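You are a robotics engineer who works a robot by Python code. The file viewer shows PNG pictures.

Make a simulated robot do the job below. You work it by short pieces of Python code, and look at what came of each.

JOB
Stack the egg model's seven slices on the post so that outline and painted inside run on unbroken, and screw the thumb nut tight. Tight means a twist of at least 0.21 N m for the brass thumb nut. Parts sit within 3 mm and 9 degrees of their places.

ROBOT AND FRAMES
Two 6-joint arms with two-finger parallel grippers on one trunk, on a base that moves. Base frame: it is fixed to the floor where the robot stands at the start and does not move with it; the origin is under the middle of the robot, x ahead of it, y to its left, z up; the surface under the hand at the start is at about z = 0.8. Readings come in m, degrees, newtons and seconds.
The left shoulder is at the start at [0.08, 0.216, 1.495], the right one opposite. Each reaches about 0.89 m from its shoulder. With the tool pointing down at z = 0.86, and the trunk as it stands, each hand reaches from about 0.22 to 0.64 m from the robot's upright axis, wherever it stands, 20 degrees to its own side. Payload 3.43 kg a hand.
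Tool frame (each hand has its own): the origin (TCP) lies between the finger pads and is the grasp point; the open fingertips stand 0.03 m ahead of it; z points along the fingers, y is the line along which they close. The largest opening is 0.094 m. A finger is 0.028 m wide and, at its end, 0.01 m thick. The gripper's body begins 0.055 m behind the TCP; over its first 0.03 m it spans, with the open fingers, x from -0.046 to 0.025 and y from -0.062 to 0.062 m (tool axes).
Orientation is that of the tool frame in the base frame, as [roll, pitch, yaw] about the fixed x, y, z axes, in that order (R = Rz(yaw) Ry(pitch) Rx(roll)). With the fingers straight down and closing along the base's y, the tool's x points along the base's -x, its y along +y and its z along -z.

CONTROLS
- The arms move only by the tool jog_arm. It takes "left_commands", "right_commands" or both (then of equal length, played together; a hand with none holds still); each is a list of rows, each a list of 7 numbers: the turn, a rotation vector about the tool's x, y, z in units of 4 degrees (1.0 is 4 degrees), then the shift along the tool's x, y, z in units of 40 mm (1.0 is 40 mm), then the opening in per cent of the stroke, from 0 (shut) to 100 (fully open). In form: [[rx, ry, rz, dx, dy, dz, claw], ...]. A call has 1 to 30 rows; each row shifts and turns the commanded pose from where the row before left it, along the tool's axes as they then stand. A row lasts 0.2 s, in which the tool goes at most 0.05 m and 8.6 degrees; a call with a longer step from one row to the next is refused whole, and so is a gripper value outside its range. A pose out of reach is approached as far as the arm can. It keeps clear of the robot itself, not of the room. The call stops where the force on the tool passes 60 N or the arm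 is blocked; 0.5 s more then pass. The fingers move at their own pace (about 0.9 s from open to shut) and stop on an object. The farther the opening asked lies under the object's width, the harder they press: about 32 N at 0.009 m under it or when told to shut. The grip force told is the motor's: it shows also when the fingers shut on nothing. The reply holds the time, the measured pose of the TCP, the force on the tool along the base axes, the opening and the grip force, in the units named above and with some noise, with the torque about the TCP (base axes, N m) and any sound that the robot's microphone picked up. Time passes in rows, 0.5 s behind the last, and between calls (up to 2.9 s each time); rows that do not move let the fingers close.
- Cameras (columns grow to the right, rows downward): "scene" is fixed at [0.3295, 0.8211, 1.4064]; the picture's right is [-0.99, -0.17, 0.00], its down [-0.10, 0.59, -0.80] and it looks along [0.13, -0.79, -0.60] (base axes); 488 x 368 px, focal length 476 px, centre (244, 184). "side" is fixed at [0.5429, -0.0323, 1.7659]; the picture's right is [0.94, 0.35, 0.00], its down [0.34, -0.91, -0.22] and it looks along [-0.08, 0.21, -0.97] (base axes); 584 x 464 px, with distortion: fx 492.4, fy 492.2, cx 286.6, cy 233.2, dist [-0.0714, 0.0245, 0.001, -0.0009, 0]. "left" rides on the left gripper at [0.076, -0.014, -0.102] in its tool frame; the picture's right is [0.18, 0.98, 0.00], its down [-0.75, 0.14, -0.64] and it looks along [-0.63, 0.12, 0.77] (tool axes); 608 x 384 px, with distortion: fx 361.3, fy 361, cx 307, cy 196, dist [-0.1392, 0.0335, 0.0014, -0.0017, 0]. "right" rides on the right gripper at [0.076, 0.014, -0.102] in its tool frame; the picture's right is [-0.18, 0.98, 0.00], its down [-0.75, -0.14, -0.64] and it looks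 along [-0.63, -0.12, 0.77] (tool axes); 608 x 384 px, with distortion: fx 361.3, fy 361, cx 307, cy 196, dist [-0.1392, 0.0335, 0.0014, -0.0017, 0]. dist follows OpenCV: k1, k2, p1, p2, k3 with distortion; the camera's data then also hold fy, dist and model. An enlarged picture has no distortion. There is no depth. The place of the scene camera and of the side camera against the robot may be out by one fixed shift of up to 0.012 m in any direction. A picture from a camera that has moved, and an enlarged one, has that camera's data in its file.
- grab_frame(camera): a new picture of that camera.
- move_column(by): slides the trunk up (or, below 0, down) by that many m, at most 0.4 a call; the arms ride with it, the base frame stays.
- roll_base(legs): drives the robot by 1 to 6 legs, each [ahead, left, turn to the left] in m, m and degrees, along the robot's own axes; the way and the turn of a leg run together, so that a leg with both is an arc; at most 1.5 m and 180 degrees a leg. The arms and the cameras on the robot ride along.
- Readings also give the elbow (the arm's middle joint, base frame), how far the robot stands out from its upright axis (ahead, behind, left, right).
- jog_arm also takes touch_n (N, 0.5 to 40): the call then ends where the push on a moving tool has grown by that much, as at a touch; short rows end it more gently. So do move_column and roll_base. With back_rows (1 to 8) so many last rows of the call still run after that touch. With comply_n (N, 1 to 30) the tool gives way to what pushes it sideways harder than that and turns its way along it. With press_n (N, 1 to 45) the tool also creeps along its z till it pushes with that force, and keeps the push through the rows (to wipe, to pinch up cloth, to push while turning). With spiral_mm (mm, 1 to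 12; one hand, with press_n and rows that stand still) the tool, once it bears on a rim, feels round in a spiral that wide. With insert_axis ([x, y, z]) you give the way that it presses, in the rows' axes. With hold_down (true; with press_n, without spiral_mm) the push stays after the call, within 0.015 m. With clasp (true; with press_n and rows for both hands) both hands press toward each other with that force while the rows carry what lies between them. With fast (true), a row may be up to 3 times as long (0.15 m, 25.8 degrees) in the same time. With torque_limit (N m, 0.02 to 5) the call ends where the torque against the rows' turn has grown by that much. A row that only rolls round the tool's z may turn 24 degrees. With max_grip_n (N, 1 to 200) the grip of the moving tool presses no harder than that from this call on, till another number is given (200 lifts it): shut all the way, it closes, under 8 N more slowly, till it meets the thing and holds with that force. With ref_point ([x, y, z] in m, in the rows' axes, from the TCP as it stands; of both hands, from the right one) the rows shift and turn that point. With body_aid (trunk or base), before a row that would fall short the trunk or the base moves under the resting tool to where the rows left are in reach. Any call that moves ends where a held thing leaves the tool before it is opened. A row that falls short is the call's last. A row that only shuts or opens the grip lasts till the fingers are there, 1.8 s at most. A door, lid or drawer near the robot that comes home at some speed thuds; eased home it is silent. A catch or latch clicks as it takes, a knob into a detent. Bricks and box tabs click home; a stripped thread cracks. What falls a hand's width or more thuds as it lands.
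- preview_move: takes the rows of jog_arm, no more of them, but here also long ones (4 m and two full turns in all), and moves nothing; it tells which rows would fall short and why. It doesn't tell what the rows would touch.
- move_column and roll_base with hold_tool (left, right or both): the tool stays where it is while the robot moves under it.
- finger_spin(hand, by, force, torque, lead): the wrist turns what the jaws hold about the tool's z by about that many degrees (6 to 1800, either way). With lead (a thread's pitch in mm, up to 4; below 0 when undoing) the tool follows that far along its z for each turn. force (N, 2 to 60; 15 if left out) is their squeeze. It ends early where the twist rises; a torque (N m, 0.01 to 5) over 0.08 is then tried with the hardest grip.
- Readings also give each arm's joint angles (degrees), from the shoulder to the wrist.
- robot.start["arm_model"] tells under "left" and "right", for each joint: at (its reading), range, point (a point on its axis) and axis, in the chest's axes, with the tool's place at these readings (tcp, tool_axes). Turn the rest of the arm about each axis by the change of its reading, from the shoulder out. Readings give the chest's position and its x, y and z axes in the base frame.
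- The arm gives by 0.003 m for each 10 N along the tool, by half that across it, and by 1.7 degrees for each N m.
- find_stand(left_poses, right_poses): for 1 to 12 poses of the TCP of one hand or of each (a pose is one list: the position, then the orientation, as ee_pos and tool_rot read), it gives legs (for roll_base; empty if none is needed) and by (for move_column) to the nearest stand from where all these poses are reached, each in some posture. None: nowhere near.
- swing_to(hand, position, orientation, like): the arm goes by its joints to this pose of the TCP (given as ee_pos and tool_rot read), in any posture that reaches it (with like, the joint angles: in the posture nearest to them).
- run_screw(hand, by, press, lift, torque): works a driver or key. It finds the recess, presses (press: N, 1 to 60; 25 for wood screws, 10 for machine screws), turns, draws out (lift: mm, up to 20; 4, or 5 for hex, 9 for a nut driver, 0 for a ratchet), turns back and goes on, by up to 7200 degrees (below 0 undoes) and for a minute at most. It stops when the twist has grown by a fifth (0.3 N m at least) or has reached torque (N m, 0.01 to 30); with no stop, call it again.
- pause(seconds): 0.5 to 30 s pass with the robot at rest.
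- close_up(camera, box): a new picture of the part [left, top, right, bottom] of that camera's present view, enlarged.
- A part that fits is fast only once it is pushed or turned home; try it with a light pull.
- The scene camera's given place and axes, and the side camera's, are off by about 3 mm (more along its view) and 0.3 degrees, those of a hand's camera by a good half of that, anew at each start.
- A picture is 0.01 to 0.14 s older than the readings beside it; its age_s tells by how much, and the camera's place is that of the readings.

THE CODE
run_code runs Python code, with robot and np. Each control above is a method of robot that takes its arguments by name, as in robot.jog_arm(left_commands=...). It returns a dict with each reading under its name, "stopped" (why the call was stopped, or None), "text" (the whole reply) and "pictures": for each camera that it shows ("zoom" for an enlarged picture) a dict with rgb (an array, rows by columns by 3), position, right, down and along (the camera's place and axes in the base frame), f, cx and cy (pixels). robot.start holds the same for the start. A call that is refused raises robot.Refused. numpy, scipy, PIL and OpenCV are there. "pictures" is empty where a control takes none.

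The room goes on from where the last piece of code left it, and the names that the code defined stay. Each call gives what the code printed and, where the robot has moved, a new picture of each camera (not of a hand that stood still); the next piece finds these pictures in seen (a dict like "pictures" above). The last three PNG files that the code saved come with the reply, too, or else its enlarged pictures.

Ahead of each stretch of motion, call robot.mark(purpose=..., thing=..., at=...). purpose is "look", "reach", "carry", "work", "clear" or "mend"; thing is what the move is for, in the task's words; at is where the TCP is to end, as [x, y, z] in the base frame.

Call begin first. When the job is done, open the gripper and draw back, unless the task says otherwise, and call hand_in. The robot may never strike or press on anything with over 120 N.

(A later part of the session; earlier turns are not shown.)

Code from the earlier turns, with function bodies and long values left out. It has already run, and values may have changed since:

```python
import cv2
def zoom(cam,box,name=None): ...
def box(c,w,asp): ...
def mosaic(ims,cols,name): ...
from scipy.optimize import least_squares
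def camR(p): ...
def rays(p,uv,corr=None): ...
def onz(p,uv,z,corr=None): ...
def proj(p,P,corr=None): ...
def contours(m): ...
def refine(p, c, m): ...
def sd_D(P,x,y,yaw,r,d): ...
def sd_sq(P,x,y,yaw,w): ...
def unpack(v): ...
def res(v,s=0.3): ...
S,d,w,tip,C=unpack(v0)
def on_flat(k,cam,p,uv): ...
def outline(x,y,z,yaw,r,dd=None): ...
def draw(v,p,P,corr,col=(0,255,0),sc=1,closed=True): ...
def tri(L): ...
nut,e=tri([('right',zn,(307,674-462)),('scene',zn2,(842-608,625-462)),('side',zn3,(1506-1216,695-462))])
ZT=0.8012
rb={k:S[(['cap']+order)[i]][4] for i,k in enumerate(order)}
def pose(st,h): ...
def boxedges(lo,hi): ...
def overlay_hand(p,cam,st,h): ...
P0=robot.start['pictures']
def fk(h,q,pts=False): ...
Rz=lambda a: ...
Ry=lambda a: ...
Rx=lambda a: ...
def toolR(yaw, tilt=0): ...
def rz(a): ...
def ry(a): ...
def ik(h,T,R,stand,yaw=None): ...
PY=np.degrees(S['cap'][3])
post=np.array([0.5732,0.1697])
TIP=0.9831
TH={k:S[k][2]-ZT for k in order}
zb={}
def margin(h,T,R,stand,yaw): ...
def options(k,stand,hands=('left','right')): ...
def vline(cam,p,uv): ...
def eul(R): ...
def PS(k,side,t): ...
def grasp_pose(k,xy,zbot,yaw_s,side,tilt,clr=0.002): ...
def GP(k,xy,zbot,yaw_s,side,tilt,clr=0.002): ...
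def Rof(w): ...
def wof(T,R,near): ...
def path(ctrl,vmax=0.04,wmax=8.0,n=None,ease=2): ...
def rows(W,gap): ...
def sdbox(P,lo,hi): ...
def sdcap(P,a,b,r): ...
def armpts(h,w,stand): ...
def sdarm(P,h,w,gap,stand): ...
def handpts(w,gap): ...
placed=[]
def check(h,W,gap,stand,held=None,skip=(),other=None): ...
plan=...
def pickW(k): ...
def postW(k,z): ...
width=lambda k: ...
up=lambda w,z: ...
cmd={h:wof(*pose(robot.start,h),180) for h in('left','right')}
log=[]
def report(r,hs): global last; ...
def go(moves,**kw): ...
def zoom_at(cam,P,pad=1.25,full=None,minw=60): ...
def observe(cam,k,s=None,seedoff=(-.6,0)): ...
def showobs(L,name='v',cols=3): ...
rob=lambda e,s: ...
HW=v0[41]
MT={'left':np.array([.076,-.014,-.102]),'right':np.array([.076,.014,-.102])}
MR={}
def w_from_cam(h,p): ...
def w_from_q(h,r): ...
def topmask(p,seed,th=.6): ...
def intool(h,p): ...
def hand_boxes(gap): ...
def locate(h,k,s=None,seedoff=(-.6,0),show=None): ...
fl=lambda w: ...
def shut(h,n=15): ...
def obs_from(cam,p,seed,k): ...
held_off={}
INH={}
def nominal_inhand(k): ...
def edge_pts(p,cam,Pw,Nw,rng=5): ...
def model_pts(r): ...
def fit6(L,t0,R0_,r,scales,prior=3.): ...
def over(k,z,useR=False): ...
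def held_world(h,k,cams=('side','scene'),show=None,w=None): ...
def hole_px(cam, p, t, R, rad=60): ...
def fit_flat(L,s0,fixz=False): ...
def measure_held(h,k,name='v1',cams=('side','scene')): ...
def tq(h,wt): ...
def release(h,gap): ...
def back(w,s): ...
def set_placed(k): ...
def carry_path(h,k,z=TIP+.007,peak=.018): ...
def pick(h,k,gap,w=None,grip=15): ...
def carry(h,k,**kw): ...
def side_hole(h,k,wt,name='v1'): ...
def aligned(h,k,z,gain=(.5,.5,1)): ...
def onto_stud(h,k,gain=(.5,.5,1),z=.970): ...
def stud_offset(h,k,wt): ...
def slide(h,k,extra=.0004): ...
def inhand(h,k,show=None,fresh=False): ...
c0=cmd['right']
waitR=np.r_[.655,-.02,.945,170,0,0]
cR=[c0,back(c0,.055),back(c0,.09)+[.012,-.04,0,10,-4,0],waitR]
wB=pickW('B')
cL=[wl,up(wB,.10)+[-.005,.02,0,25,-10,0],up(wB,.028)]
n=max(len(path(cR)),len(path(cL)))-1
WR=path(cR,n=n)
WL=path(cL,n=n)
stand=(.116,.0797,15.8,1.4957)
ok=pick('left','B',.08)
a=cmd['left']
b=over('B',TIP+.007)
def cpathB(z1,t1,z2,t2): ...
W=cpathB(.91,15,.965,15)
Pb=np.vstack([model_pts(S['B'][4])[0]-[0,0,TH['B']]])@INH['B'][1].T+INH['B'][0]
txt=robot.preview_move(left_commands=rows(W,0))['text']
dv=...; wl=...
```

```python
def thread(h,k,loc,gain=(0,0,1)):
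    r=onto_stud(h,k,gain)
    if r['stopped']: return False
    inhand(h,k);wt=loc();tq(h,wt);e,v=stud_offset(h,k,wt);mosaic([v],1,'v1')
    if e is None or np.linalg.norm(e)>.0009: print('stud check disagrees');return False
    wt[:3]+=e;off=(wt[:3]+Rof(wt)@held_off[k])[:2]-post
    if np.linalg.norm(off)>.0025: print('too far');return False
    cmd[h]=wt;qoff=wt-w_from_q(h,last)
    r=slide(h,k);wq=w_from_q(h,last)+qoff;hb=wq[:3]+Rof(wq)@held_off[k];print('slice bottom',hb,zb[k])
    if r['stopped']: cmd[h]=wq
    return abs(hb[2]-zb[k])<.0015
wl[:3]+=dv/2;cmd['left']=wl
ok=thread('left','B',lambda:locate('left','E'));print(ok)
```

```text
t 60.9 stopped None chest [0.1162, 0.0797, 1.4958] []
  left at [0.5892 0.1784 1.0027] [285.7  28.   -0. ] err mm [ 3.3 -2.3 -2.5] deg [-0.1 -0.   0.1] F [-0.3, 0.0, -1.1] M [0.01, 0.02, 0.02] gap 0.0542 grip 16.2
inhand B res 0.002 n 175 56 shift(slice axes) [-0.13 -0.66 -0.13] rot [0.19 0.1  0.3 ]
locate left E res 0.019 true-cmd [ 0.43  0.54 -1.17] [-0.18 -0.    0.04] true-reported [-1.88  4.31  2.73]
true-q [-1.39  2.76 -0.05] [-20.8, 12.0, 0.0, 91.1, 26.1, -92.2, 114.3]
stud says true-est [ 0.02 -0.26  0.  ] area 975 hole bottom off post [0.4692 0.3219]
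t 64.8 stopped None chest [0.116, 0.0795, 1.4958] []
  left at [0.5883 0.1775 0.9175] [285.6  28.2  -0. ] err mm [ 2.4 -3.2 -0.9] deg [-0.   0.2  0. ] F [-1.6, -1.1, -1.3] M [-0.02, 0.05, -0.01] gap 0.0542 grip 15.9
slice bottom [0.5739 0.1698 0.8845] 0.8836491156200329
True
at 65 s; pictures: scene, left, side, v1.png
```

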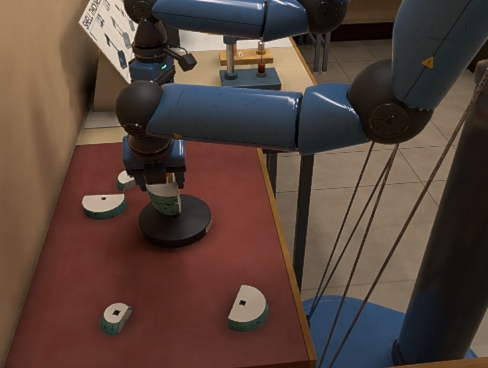

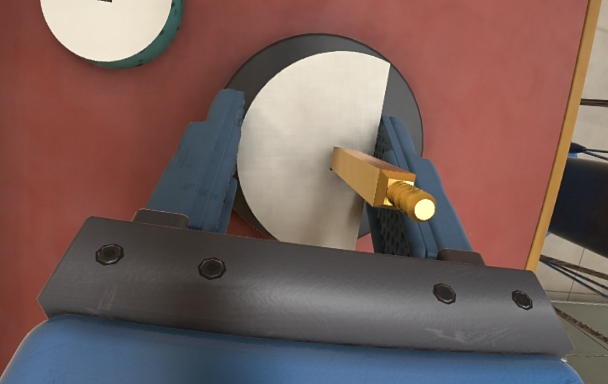

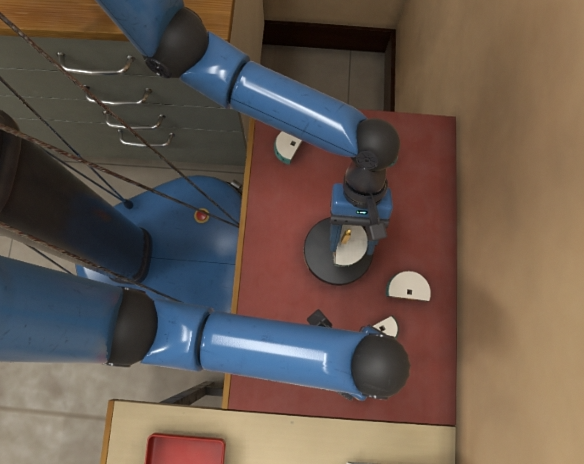

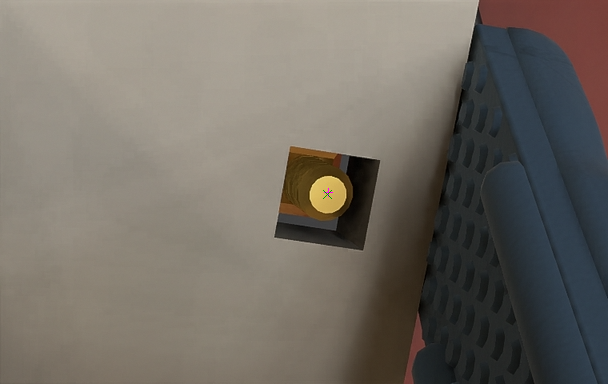

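```python
CLR={'A':.0015,'F':.0015,'C':.0015}
def pickW(k): h,side,t,wr_=plan[k];return GP(k,S[k][:2],ZT,np.degrees(S[k][3])+wr_,side,t,CLR.get(k,.002))
def postW(k,z): h,side,t,wr_=plan[k];return GP(k,post,z,PY,side,t,CLR.get(k,.002))
def stackclear(h,W,gap,st_=None):
    O=np.vstack([outline(*post,zb[k]+TH[k]*f,np.radians(PY),S[k][4]*f+rb[k]*(1-f))[::3] for k in placed for f in(0,1)])
    print(' stack',[round(sdarm(O,h,w,gap,st_ or stand).min()*1000) for w in W])
wr=locate('right','E',seedoff=(-.5,0));cmd['right']=wr
c0=cmd['left'];wA=pickW('A');wE=pickW('E')
cL=[c0,back(c0,.06),back(c0,.095)+[-.03,.03,0,-5,-6,0],up(wA,.09)]
cR=[wr,np.r_[.70,.03,.94,180,0,0],np.r_[wE[:2]+[.005,-.04],.93,190,0,0],up(wE,.088)]
n=max(len(path(cR)),len(path(cL)))-1;WR=path(cR,n=n);WL=path(cL,n=n)
placed.append('B');check('right',WR,.08,stand,other=WL);check('left',WL,.072,stand,other=WR);stackclear('left',WL,.072)
low=(*stand[:3],stand[3]-.06);check('right',[up(wE,.028),wE],.08,low,skip='E');stackclear('right',[wE],.08,low);check('left',[wA],.08,low,skip='A');placed.pop()
txt=robot.preview_move(left_commands=rows(WL,.08),right_commands=rows(WR,.078))['text'];print(txt)
```

```text
locate right E res 0.026 true-cmd [-0.81  0.18  1.24] [-0.17 -0.37  0.2 ] true-reported [-0.85  2.03 -0.6 ]
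right 10 rows; min {'joint': 14.8, 'post': 42.7, 'things': 72.5, 'wall': 51.9, 'held': 9000.0, 'other': 88.1} at [10 10 10 10  0  0]
left 10 rows; min {'joint': 13.1, 'post': 6.0, 'things': 64.3, 'wall': 163.9, 'held': 9000.0, 'other': 87.0} at [6 0 0 0 0 0]
 stack [8, 8, 19, 41, 52, 65, 86, 113, 132, 146, 154]
right 1 rows; min {'joint': 6.7, 'post': 33.5, 'things': 7.2, 'wall': 51.9, 'held': 9000.0, 'other': 9000.0} at [1 0 1 0 0 0]
 stack [23]
left 0 rows; min {'joint': 25.0, 'post': 162.3, 'things': 119.4, 'wall': 283.3, 'held': 9000.0, 'other': 9000.0} at [0 0 0 0 0 0]
every row is in reach
at 65 s; pictures: scene, side, 211_zoom.png
```

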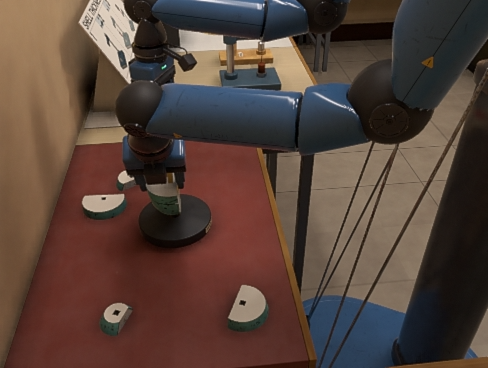

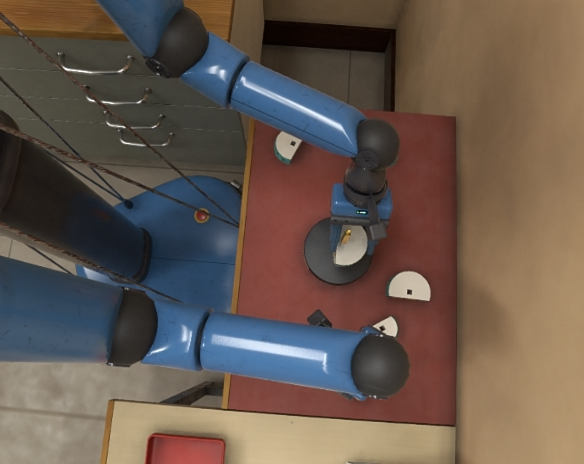

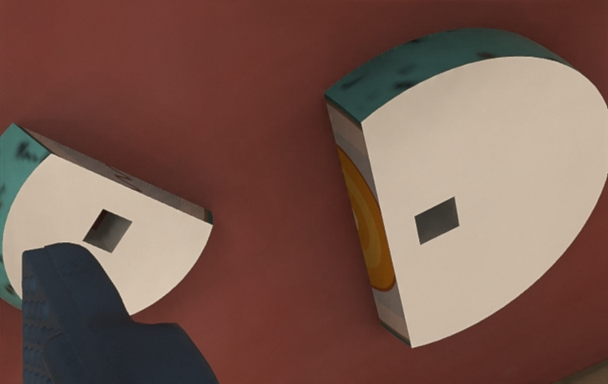

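```python
robot.mark(purpose='clear',thing='egg slice 3',at=fl(WL[-1]))
release('left',.072);set_placed('B')
robot.mark(purpose='reach',thing='egg slices 4 and 5',at=fl(wE))
r=go({'left':(WL,.072),'right':(WR,.072)})
def column(by):
    global stand
    r=robot.move_column(by=by);log.append(r['text'])
    for h in cmd: cmd[h]=up(cmd[h],by)
    report(r,['left','right']);stand=(*r['chest position'][:2],15.8,r['chest position'][2]);return r
if r['stopped'] is None:
    r=column(-.06)
    L=[];wl=locate('left','A',show=L);tq('left',wl);wr=locate('right','E',show=L);tq('right',wr);showobs(L,'v1',2)
```

```text
t 65.6 stopped None chest [0.1162, 0.0797, 1.4958] []
  left at [0.5888 0.1777 0.9174] [285.6  28.2  -0. ] err mm [ 2.9 -3.  -1. ] deg [-0.   0.2  0. ] F [0.3, 0.7, 0.4] M [0.0, -0.01, -0.01] gap 0.072 grip 0.1
t 68.1 stopped None chest [0.1158, 0.0799, 1.4958] []
  left at [0.4002 0.3484 0.9212] [262.8   0.    0.3] err mm [ 0.3 -0.8 -1.5] deg [0.4 0.  0.3] F [0.2, -0.1, -0.4] M [0.02, -0.02, -0.02] gap 0.072 grip 0.0
  right at [0.7241 0.1523 0.922 ] [192.7   0.4  -0.2] err mm [-0.4 -2.3  0.8] deg [-0.4  0.4 -0.2] F [0.4, 0.4, 0.6] M [0.01, -0.01, 0.01] gap 0.0725 grip 0.0
t 69.4 stopped None chest [0.1146, 0.0794, 1.4348] []
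  left at [0.4016 0.3485 0.8626] [262.2  -0.1   0.2] err mm [ 1.7 -0.7 -0.1] deg [-0.2 -0.1  0.2] F [-1.1, 0.8, -0.1] M [-0.01, 0.01, -0.04] gap 0.072 grip 0.0
  right at [0.7239 0.1527 0.8603] [192.7   0.4  -0.2] err mm [-0.6 -1.9 -0.9] deg [-0.4  0.4 -0.2] F [-0.4, -0.2, -0.5] M [0.04, -0.01, 0.02] gap 0.0725 grip 0.1
locate left A res 0.02 true-cmd [0.64 0.04 2.71] [-0.18 -0.16  0.21] true-reported [-0.94  2.03  3.05]
true-q [1.04 1.45 3.01] [-7.4, -13.9, 0.0, 109.3, 0.0, -95.1, 73.9]
locate right E res 0.02 true-cmd [-1.68 -0.54  0.84] [-0.14  0.29 -0.26] true-reported [-1.83  1.8  -0.52]
true-q [0.26 2.61 1.63] [-12.7, 33.9, 0.0, 46.5, 0.4, -80.8, 15.6]
at 69 s; pictures: scene, right, left, side, v1.png
```

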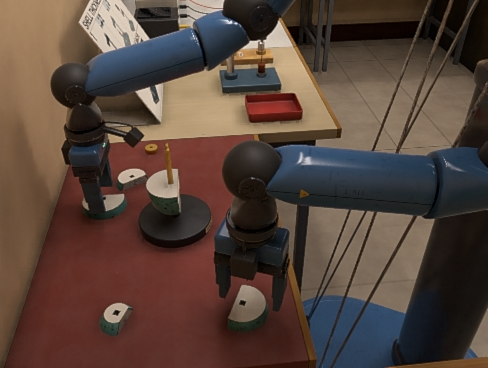

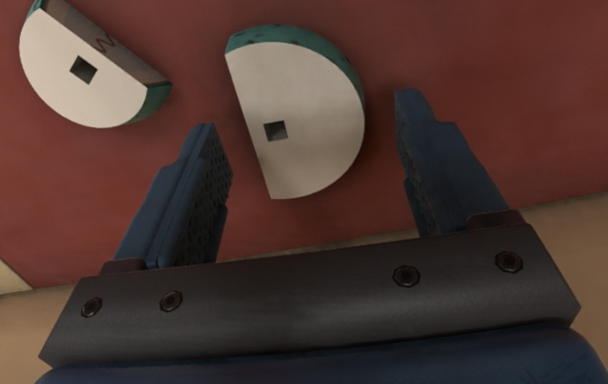

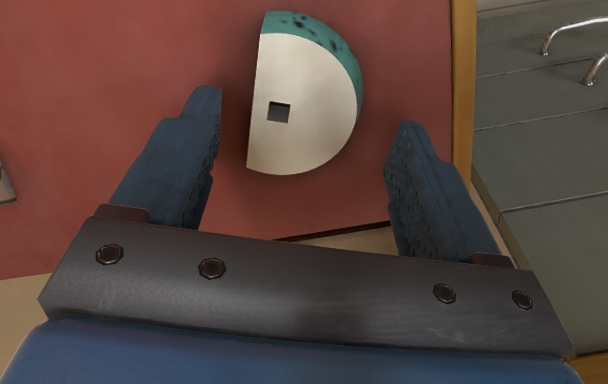

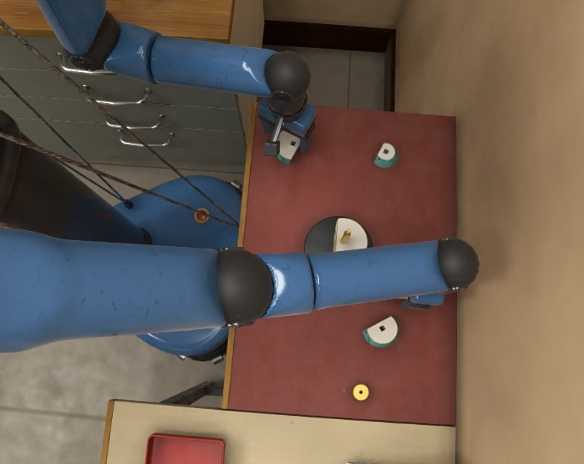

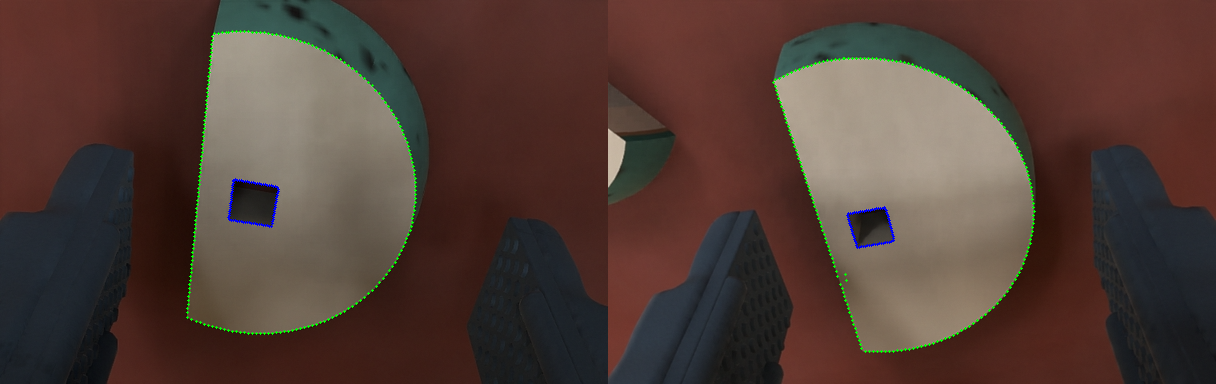

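```python
cmd['left']=wl;cmd['right']=wr
WL=path([wl,wA],vmax=.02);WR=path([wr,wE],n=len(WL)-1)
r=go({'left':(WL,.072),'right':(WR,.072)},touch_n=6)
wl=locate('left','A');wr=locate('right','E')
if r['stopped'] is None and np.linalg.norm((wl-wA)[:3])<.003 and np.linalg.norm((wr-wE)[:3])<.003:
    cmd['left']=np.r_[wl[:3],wA[3:]];cmd['right']=np.r_[wr[:3],wE[3:]]
    r=go({h:(np.array([cmd[h],cmd[h]]),0.) for h in cmd},max_grip_n=13)
    L=[];inhand('left','A',L);inhand('right','E',L)
    robot.mark(purpose='carry',thing='egg slices 4 and 5',at=fl(over('E',zb['E'])))
    r=column(.07)
    inhand('left','A',L);inhand('right','E',L);showobs(L,'v1',2)
```

```text
t 71.1 stopped None chest [0.1147, 0.0793, 1.4348] []
  left at [0.402  0.3479 0.8307] [262.8  -0.    0.2] err mm [ 2.1 -1.3 -2. ] deg [ 0.4 -0.   0.2] F [-0.2, 0.5, 1.4] M [0.02, 0.08, 0.01] gap 0.072 grip 0.1
  right at [0.7255 0.152  0.8317] [192.8  -0.   -0.3] err mm [ 1.  -2.6 -1.5] deg [-0.3 -0.  -0.3] F [0.2, -0.7, 0.4] M [-0.01, 0.03, 0.0] gap 0.0725 grip 0.1
locate left A res 0.022 true-cmd [ 1.12 -0.53  0.32] [ 0.32 -0.11  0.16] true-reported [-0.79  1.56  3.01]
locate right E res 0.023 true-cmd [-0.05 -0.19  0.15] [-0.19 -0.02 -0.26] true-reported [-1.24  1.37  0.39]
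t 72.6 stopped None chest [0.1147, 0.0793, 1.4348] []
  left at [0.4016 0.3478 0.8306] [262.8  -0.    0.1] err mm [ 0.6 -0.9 -2.4] deg [ 0.4 -0.   0.1] F [-0.2, -0.1, 1.6] M [0.01, -0.06, 0.01] gap 0.0517 grip 10.7
  right at [0.7247 0.1522 0.8329] [192.9   0.1   0.2] err mm [ 0.3 -2.2 -0.5] deg [-0.2  0.1  0.2] F [0.4, -0.3, 1.1] M [-0.02, -0.02, 0.0] gap 0.0537 grip 12.2
inhand A res 0.004 n 206 56 shift(slice axes) [-0.29  0.33 -0.33] rot [ 0.   -0.01  0.01]
inhand E res 0.002 n 210 43 shift(slice axes) [-0.07  0.51 -0.47] rot [ 0.04  0.35 -0.16]
t 74.1 stopped None chest [0.1166, 0.0791, 1.5029] []
  left at [0.401  0.3483 0.8983] [262.8  -0.    0.1] err mm [ 0.  -0.4 -4.7] deg [ 0.4 -0.   0.1] F [0.2, 0.7, -0.2] M [-0.02, 0.05, 0.02] gap 0.0517 grip 10.8
  right at [0.7263 0.1546 0.9034] [192.9   0.1   0.2] err mm [1.9 0.2 0. ] deg [-0.2  0.1  0.2] F [0.4, 0.2, -0.6] M [0.04, 0.02, 0.01] gap 0.0537 grip 12.0
inhand A res 0.007 n 192 56 shift(slice axes) [-0.29  0.34 -0.36] rot [0.06 0.07 0.02]
inhand E res 0.001 n 180 46 shift(slice axes) [-0.06  0.54 -0.52] rot [ 0.06  0.27 -0.15]
at 74 s; pictures: scene, right, left, side, v1.png
```

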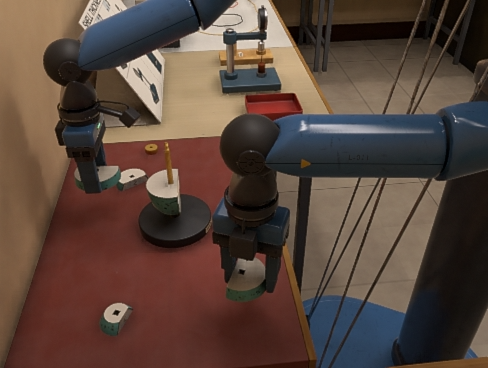

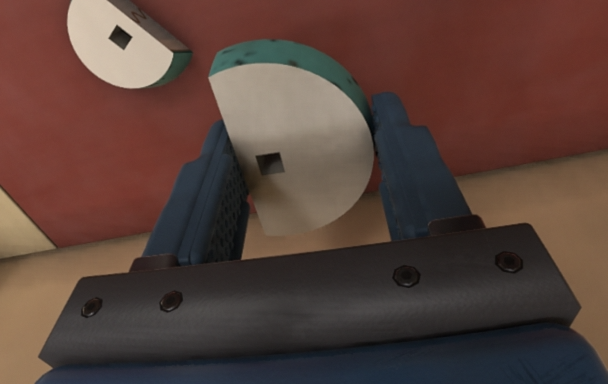

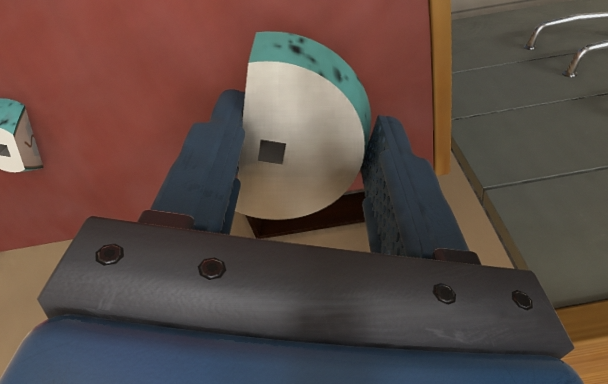

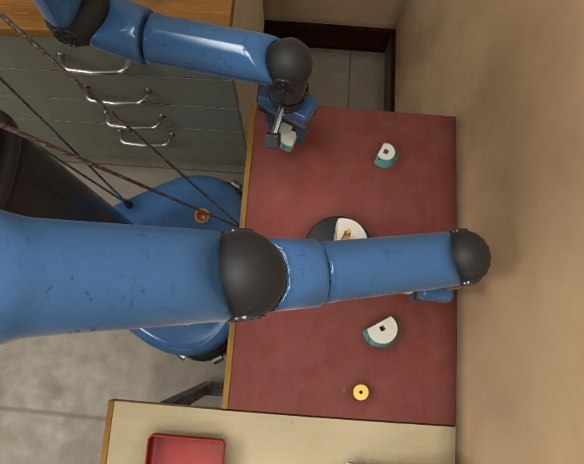

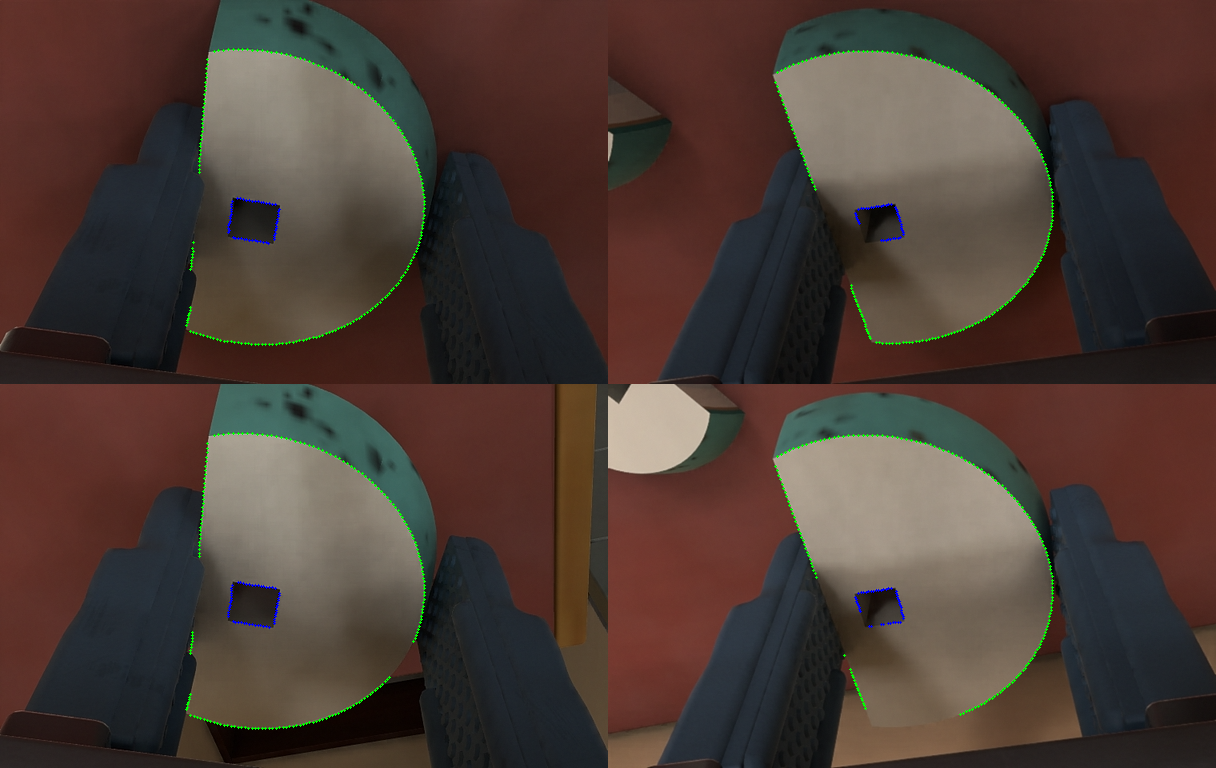

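```python
if carry('right','E',peak=.014):
    pr=robot.grab_frame(camera='right')['pictures']['right'];print(proj(pr,S['F'][:3],C['right']),proj(pr,nut,C['right']))
    wq=w_from_q('right',last);wq[:3]+=[-.0024,.0008,0];print(wq-cmd['right'])
    t,R,ps=held_world('right','E',w=wq);vis=[]
    for cam,p in zip(('side','scene'),ps):
        v=cv2.resize(p['rgb'],None,fx=1.5,fy=1.5);Po,No,Pi,Ni=model_pts(S['E'][4]);draw(v,p,Po@R.T+t,C[cam],sc=1.5);draw(v,p,Pi@R.T+t,C[cam],sc=1.5);vis.append(v)
    mosaic(vis,2,'v1')
```

```text
right 16 rows; min {'joint': 4.9, 'post': 10.5, 'things': 61.4, 'wall': 45.1, 'held': 7.0, 'other': 102.0} at [14 16  0  5 16 16]
every row is in reach
t 77.6 stopped None chest [0.1166, 0.0789, 1.5029] []
  right at [0.5892 0.1749 1.0222] [106.1  -0.   -0.1] err mm [ 1.6  0.5 -0.4] deg [ 0.  -0.  -0.1] F [0.0, 0.2, -2.0] M [0.02, -0.02, 0.0] gap 0.0537 grip 12.3
inhand E res 0.002 n 203 56 shift(slice axes) [-0.05  0.55 -0.56] rot [ 0.1   0.28 -0.14]
[[403.1869 158.176 ]] [[376.5115 238.0732]]
[-0.0009 -0.0003 -0.0018 -0.0439  0.1737 -0.1391]
at 78 s; pictures: scene, right, side, v1.png
```

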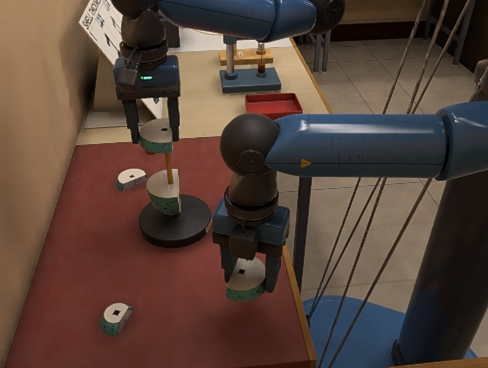

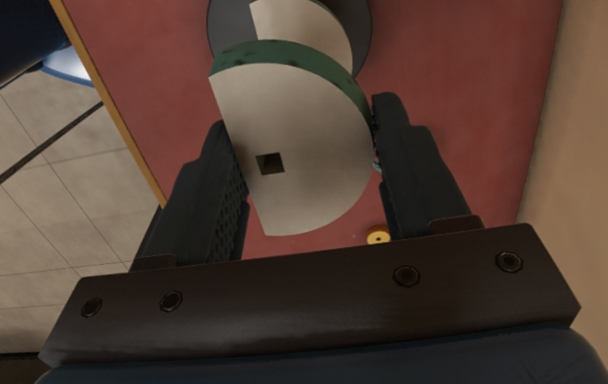

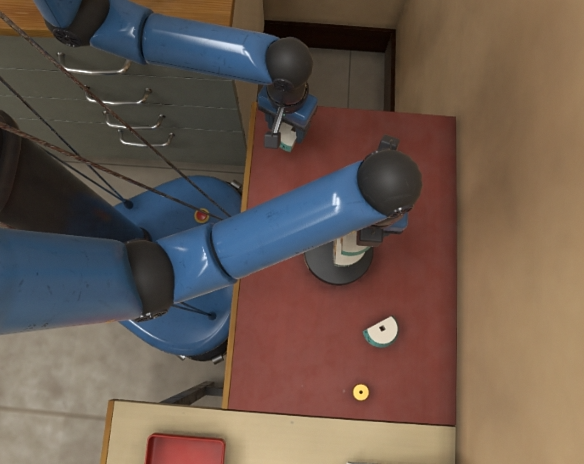

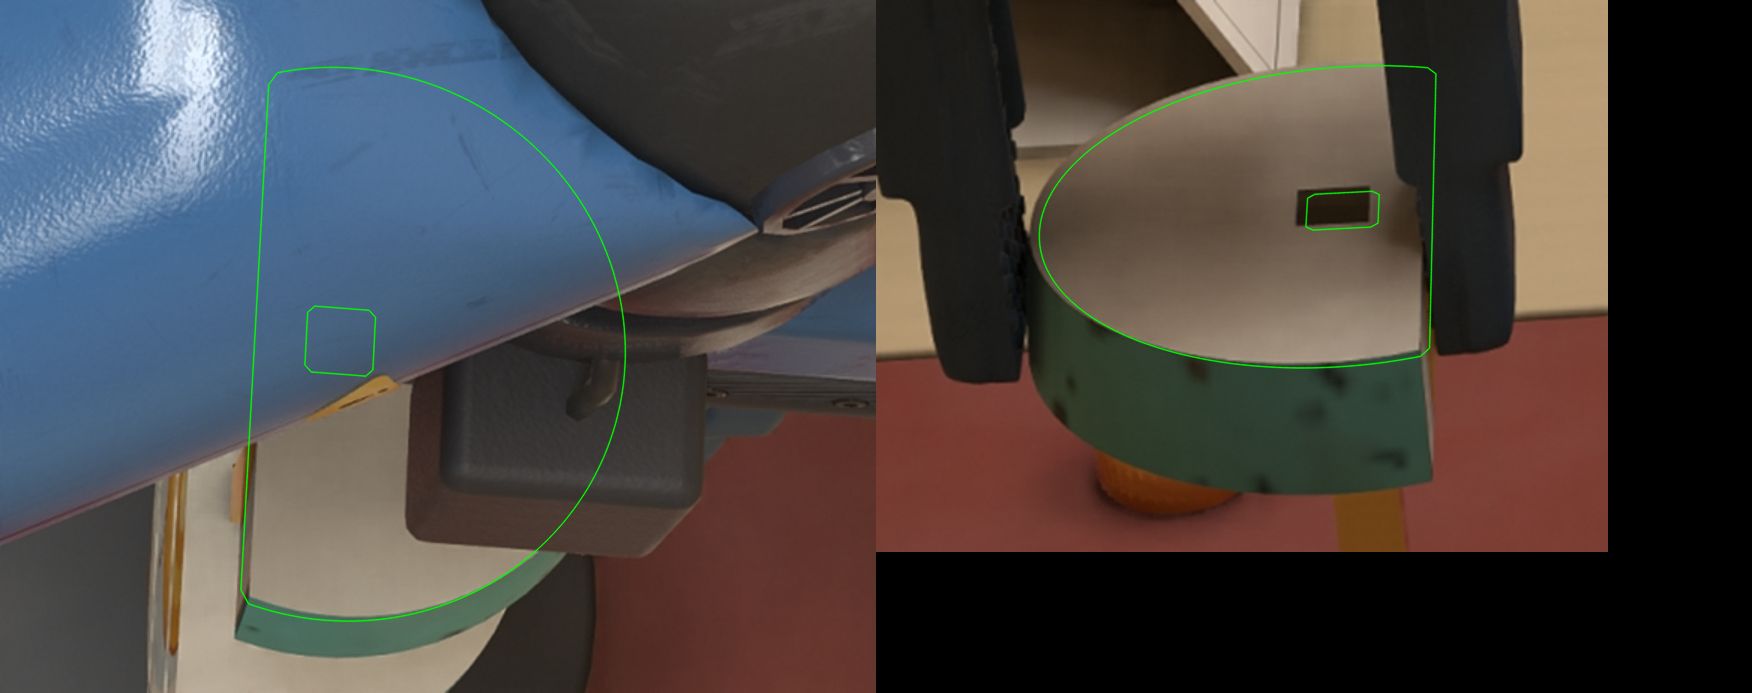

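```python
QO={'right':np.array([-.0015,.0012,.0005]),'left':np.array([-.0014,.0028,.0005])}
def locate_held(h,k,cams=('side','scene'),name='v2',usehole=True):
    w=w_from_q(h,last);w[:3]+=QO[h];t,R,ps=held_world(h,k,cams,w=w);r=S[k][4];Po,No,Pi,Ni=model_pts(r);dt=np.zeros(3)
    for rng,sc in((12,1),(8,.3),(4,.1),(3,.06)):
        L=[dict(cam=c,k=k,p=p,o=edge_pts(p,c,Po@R.T+t+dt,No@R.T,rng),i=edge_pts(p,c,Pi@R.T+t+dt,Ni@R.T,rng) if usehole else None) for c,p in zip(cams,ps)]
        def f(v):
            E=[]
            for o in L:
                for key in'oi':
                    if o[key] is None or len(o[key])==0: continue
                    oo,dd=rays(o['p'],o[key],C[o['cam']]);oo=(oo-t-v)@R;dd=dd@R;P=oo+dd*(-oo[2]/dd[:,2])[:,None]
                    E.append(sd_D(P,0,0,0,r,d) if key=='o' else sd_sq(P,0,0,0,HW))
            return np.r_[rob(np.concatenate(E)*1000,sc),v*1000*sc*.5]
        so=least_squares(f,dt,x_scale=.001);dt=so.x
    w[:3]+=dt;hb=w[:3]+Rof(w)@held_off[k]
    print('held',k,'res',np.median(abs(so.fun)).round(3),'n',[len(o['o']) for o in L],'dt',(dt*1000).round(2),'off post',((hb[:2]-post)*1000).round(2),'bottom',hb[2].round(4))
    showobs(L,name,len(cams));return w
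wr=locate_held('right','E')
def nut_in(h,wt):
    Rw=Rof(wt)
    def fix(p):
        q=dict(p);q['position']=wt[:3]+Rw@MT[h];q['right'],q['down'],q['along']=(Rw@MR[h]).T;return q
    p=fix(zoom_at(h,outline(*nut,0,.016,.016),1.3,full=fix(P0[h])));v=p['rgb'].copy();draw(v,p,outline(*nut,0,.0033,.0033),C[h]);return v
mosaic([nut_in('right',wr)],1,'v1')
```

```text
held E res 0.044 n [68, 129] dt [0.09 0.29 0.47] off post [0.15 0.45] bottom 0.9892
at 78 s; pictures: v2.png, v1.png
```

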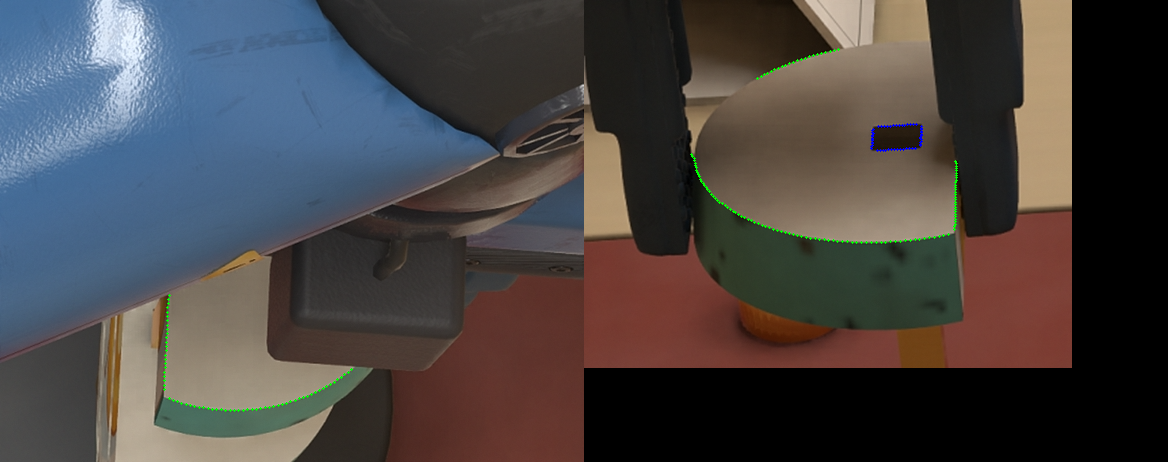

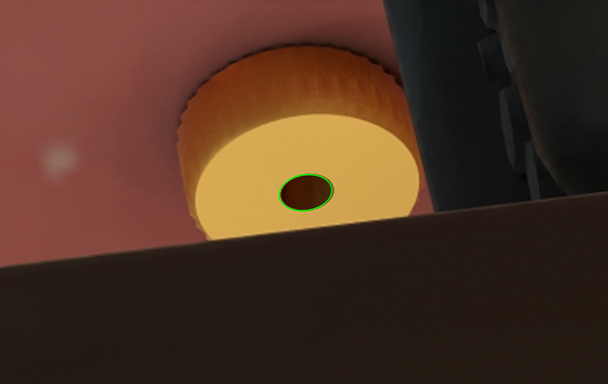

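```python
def seat(h,k,wt):
    cmd[h]=wt;qoff=wt-w_from_q(h,last)
    r=slide(h,k,.0006);wq=w_from_q(h,last)+qoff;hb=wq[:3]+Rof(wq)@held_off[k];print('slice bottom',hb,zb[k])
    if r['stopped']: cmd[h]=wq
    return abs(hb[2]-zb[k])<.0015
QO['right']=(wr-w_from_q('right',last))[:3]
print(seat('right','E',wr))
a=zoom('scene',[115,140,225,223],'v1')
```

```text
t 81.7 stopped None chest [0.1167, 0.0791, 1.5029] []
  right at [0.5884 0.1733 0.933 ] [106.2  -0.   -0.1] err mm [ 0.8 -1.   0.4] deg [ 0.2 -0.2  0. ] F [0.5, 0.4, -1.2] M [0.0, -0.03, 0.04] gap 0.0537 grip 12.0
slice bottom [0.5724 0.1694 0.9006] 0.9006125645575161
True
at 82 s; pictures: scene, right, side, v1.png
```

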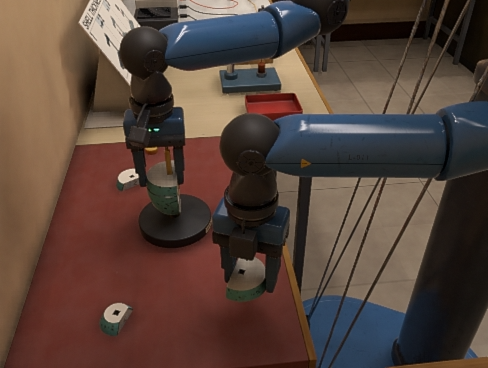

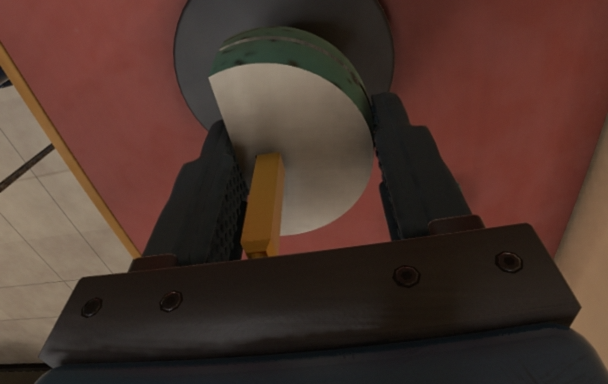

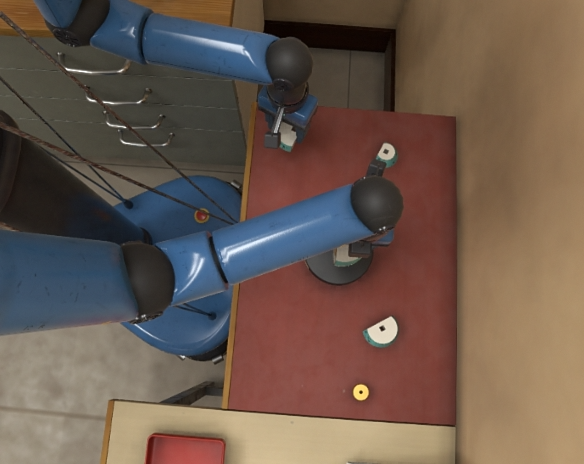

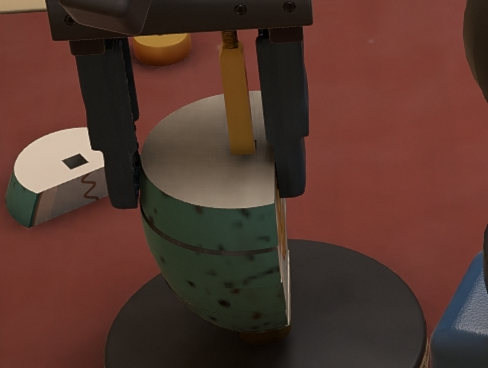

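```python
c0=cmd['right']
r=go({'right':(np.array([c0,up(c0,-.0012),up(c0,-.0024)]),0)},touch_n=3)
wq=w_from_q('right',last);wq[:3]+=QO['right'];print(wq[:3]+Rof(wq)@held_off['E'])
wr=locate_held('right','E',usehole=False)
a=zoom('scene',[130,160,200,213],'v1')
```

```text
t 83.0 stopped stopped in row 2 (right hand): the force on the tool changed by as much as was asked; the commanded pose now lies on the row's line, as far along as the tool got chest [0.1163, 0.0791, 1.5029] []
  right at [0.5886 0.1736 0.9309] [106.2  -0.    0. ] err mm [ 1.  -0.7  0.7] deg [ 0.2 -0.2  0.1] F [-0.2, -0.4, 1.3] M [0.01, 0.09, -0.03] gap 0.0537 grip 11.5
[0.5732 0.1692 0.8989]
held E res 0.045 n [64, 147] dt [-0.11  0.06  0.42] off post [-0.12 -0.4 ] bottom 0.8993
at 83 s; pictures: scene, side, v2.png, v1.png
```

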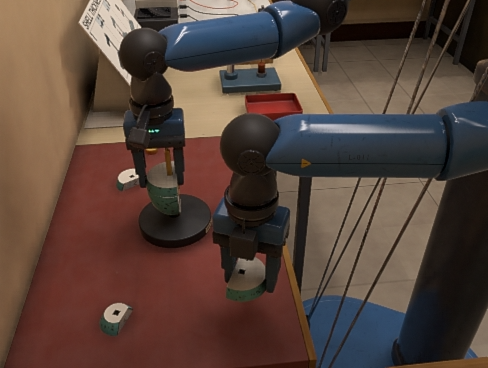

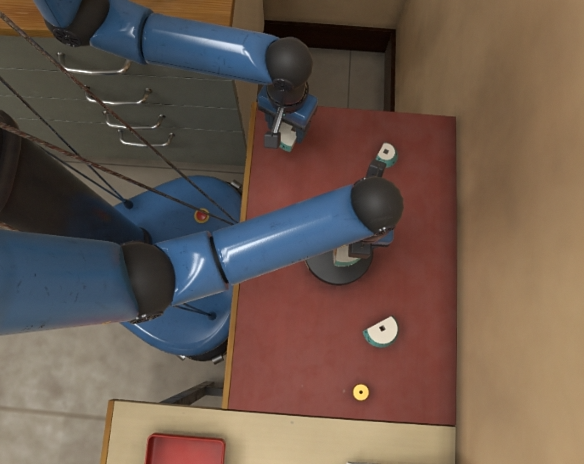

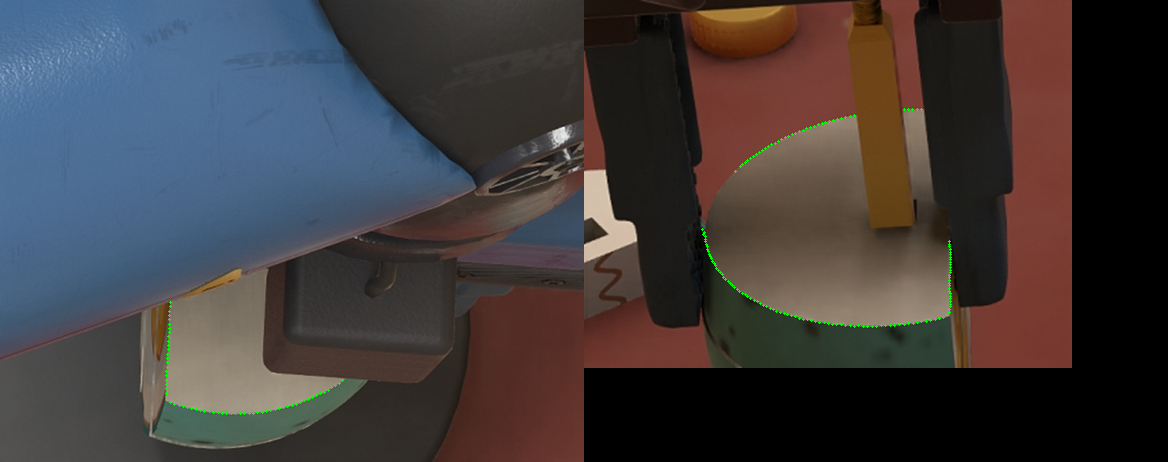

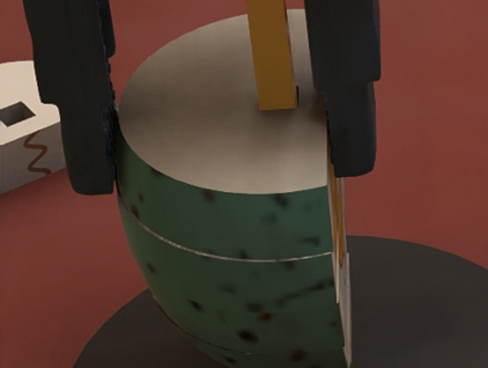

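```python
cmd['right']=np.r_[wr[:2],wr[2]-.0005,cmd['right'][3:]]
for k,dz in(('E',.0015),('A',.0019),('F',.0023),('C',.0027),('nut',.0027)): zb[k]-=dz
plan['F']=('right',-1,0,0)
def pad(W,n): return np.vstack([W,np.tile(W[-1],(n+1-len(W),1))])
wq=w_from_q('left',last);wq[:3]+=[0,.002,.0015];print(wq-cmd['left']);cmd['left']=wq
c0=cmd['right'];wF=pickW('F');ex=np.r_[rz(286)[:,0],0,0,0]
WR=path([c0,up(c0,.015)+ex*.035,up(c0,.02)+ex*.09+[.01,0,0,-5,0,0],up(wF,.08),up(wF,.028)],vmax=.03)
WL=carry_path('left','A',peak=.014);n=len(WL)-1;nr=len(WR)-1;WR=pad(WR,n)
placed.append('E');check('right',WR,.07,stand,other=WL,skip='A');check('left',WL,.052,stand,other=WR,held='A');stackclear('right',WR,.07);stackclear('left',WL,.052);check('right',[wF],.07,stand,skip='FA');placed.pop()
txt=robot.preview_move(left_commands=rows(WL,0),right_commands=rows(WR,.07))['text'];print(txt)
```

```text
[ 0.0008 -0.0002 -0.0028  0.3935  0.      0.0047]
right 24 rows; min {'joint': 16.5, 'post': -1.7, 'things': 16.9, 'wall': 35.4, 'held': 9000.0, 'other': 65.1} at [12  0 12 12  0 24]
left 24 rows; min {'joint': 1.2, 'post': 10.1, 'things': 147.3, 'wall': 166.4, 'held': 7.0, 'other': 64.1} at [16 24  0 24 24 24]
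 stack [7, 9, 7, 1, 19, 27, 33, 42, 53, 67, 78, 79, 78, 78, 78, 78, 78, 78, 78, 78, 78, 78, 78, 78, 78]
 stack [150, 152, 157, 156, 153, 152, 152, 150, 146, 143, 140, 136, 133, 129, 124, 120, 115, 108, 101, 92, 88, 87, 85, 80, 74]
right 0 rows; min {'joint': 6.9, 'post': 114.6, 'things': 53.7, 'wall': 35.4, 'held': 9000.0, 'other': 9000.0} at [0 0 0 0 0 0]
every row is in reach
at 83 s; pictures: scene, side
```

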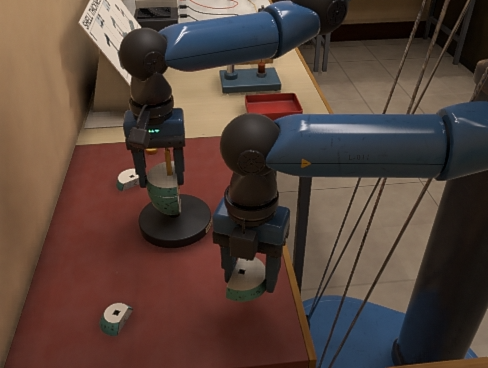

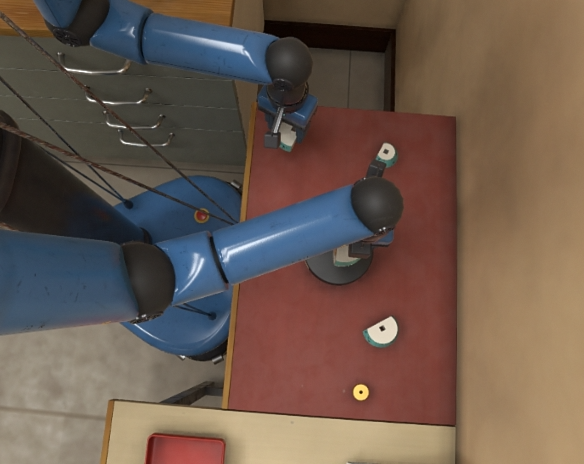

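```python
WR=path([c0,up(c0,.028)+ex*.008,up(c0,.036)+ex*.06,up(c0,.025)+ex*.11+[.03,0,0,-15,0,0],up(wF,.075),up(wF,.028)],vmax=.03)
a=cmd['left'];b=over('A',TIP+.007)
WL=path([a,np.r_[.46,.345,.94,215,0,0],np.r_[.535,.31,1.015,150,0,0],np.r_[b[:2]+[-.01,.04],b[2]+.016,112,0,0],up(b,.012),b],vmax=.035,ease=3)
n=len(WL)-1;WR=pad(WR,n)
placed.append('E');check('right',WR,.07,stand,other=WL,skip='A');check('left',WL,.052,stand,other=WR,held='A');stackclear('right',WR,.07);placed.pop()
txt=robot.preview_move(left_commands=rows(WL,0),right_commands=rows(WR,.07))['text'];print(txt)
print([(round(np.linalg.norm((w[:3]+Rof(w)@held_off['A'])[:2]-post)*1000),round(((w[:3]+Rof(w)@held_off['A'])[2]-TIP)*1000)) for w in WL])
```

```text
right 24 rows; min {'joint': 15.9, 'post': -1.7, 'things': 16.9, 'wall': 35.4, 'held': 9000.0, 'other': 65.1} at [ 4  0 13 13  0 24]
left 24 rows; min {'joint': 4.9, 'post': 10.1, 'things': 133.4, 'wall': 158.4, 'held': 7.0, 'other': 64.1} at [19 24  8 19 24 24]
 stack [7, 10, 13, 16, 23, 35, 43, 45, 51, 59, 70, 78, 79, 78, 78, 78, 78, 78, 78, 78, 78, 78, 78, 78, 78]
every row is in reach
[(237, -115), (235, -113), (231, -110), (226, -105), (218, -98), (210, -91), (203, -84), (195, -76), (188, -69), (180, -61), (173, -53), (165, -45), (157, -37), (148, -29), (139, -21), (129, -13), (119, -6), (106, 1), (92, 8), (75, 13), (54, 17), (33, 19), (14, 18), (2, 13), (0, 7)]
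at 83 s; pictures: scene, side
```

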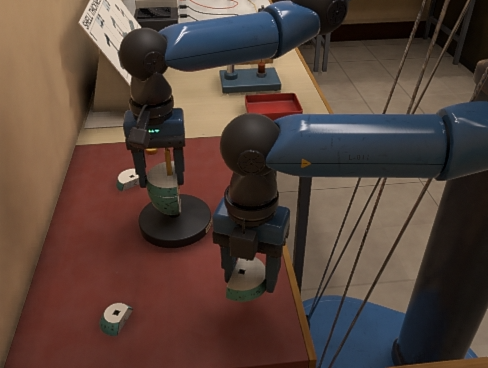

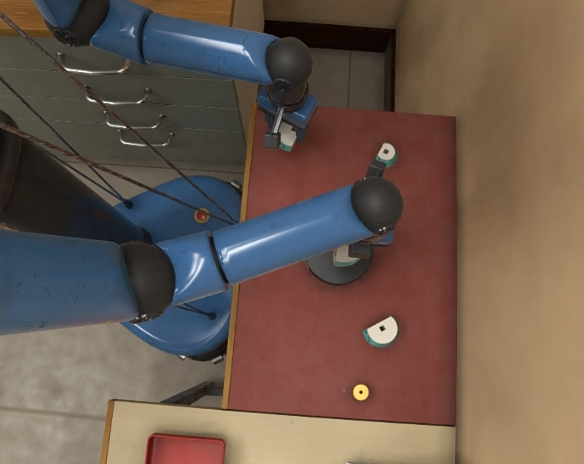

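```python
robot.mark(purpose='clear',thing='egg slice 4',at=fl(WR[-1]))
release('right',.071);set_placed('E')
robot.mark(purpose='carry',thing='egg slice 5',at=fl(over('A',zb['A'])))
r=go({'left':(WL,0),'right':(WR,.071)})
inhand('left','A');wl=locate_held('left','A');tq('left',wl)
try: mosaic([nut_in('left',wl)],1,'v1')
except Exception as e: print(e)
```

```text
t 83.5 stopped None chest [0.1166, 0.079, 1.5029] []
  right at [0.5885 0.1715 0.931 ] [106.    0.1   0.1] err mm [ 1.  -2.5 -0.4] deg [-0.  -0.1  0.2] F [-1.2, -0.3, -0.5] M [-0.01, -0.04, -0.03] gap 0.0711 grip 0.0
t 88.8 stopped None chest [0.1167, 0.0791, 1.5029] []
  left at [0.5867 0.1733 1.02  ] [106.   -0.2   0.1] err mm [ 0.4 -0.6 -2. ] deg [-0.1 -0.2  0.1] F [-0.6, 1.2, -1.2] M [0.01, -0.06, -0.04] gap 0.0517 grip 10.4
  right at [0.7091 0.0482 0.8616] [47.7 -0.3 -0.1] err mm [ 0.4 -0.7  0.9] deg [ 0.1 -0.3 -0.1] F [0.0, -0.5, -0.6] M [0.0, 0.01, -0.02] gap 0.0711 grip 0.1
inhand A res 0.005 n 183 56 shift(slice axes) [-0.28  0.28 -0.28] rot [-0.03 -0.04 -0.09]
held A res 0.04 n [67, 121] dt [-0.01 -1.73  2.76] off post [-0.51 -0.45] bottom 0.9908
true-q [-1.41  1.07  3.26] [-32.4, 19.6, 0.0, 86.1, 0.2, -105.6, -57.3]
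at 89 s; pictures: scene, right, left, side, v2.png, v1.png
```

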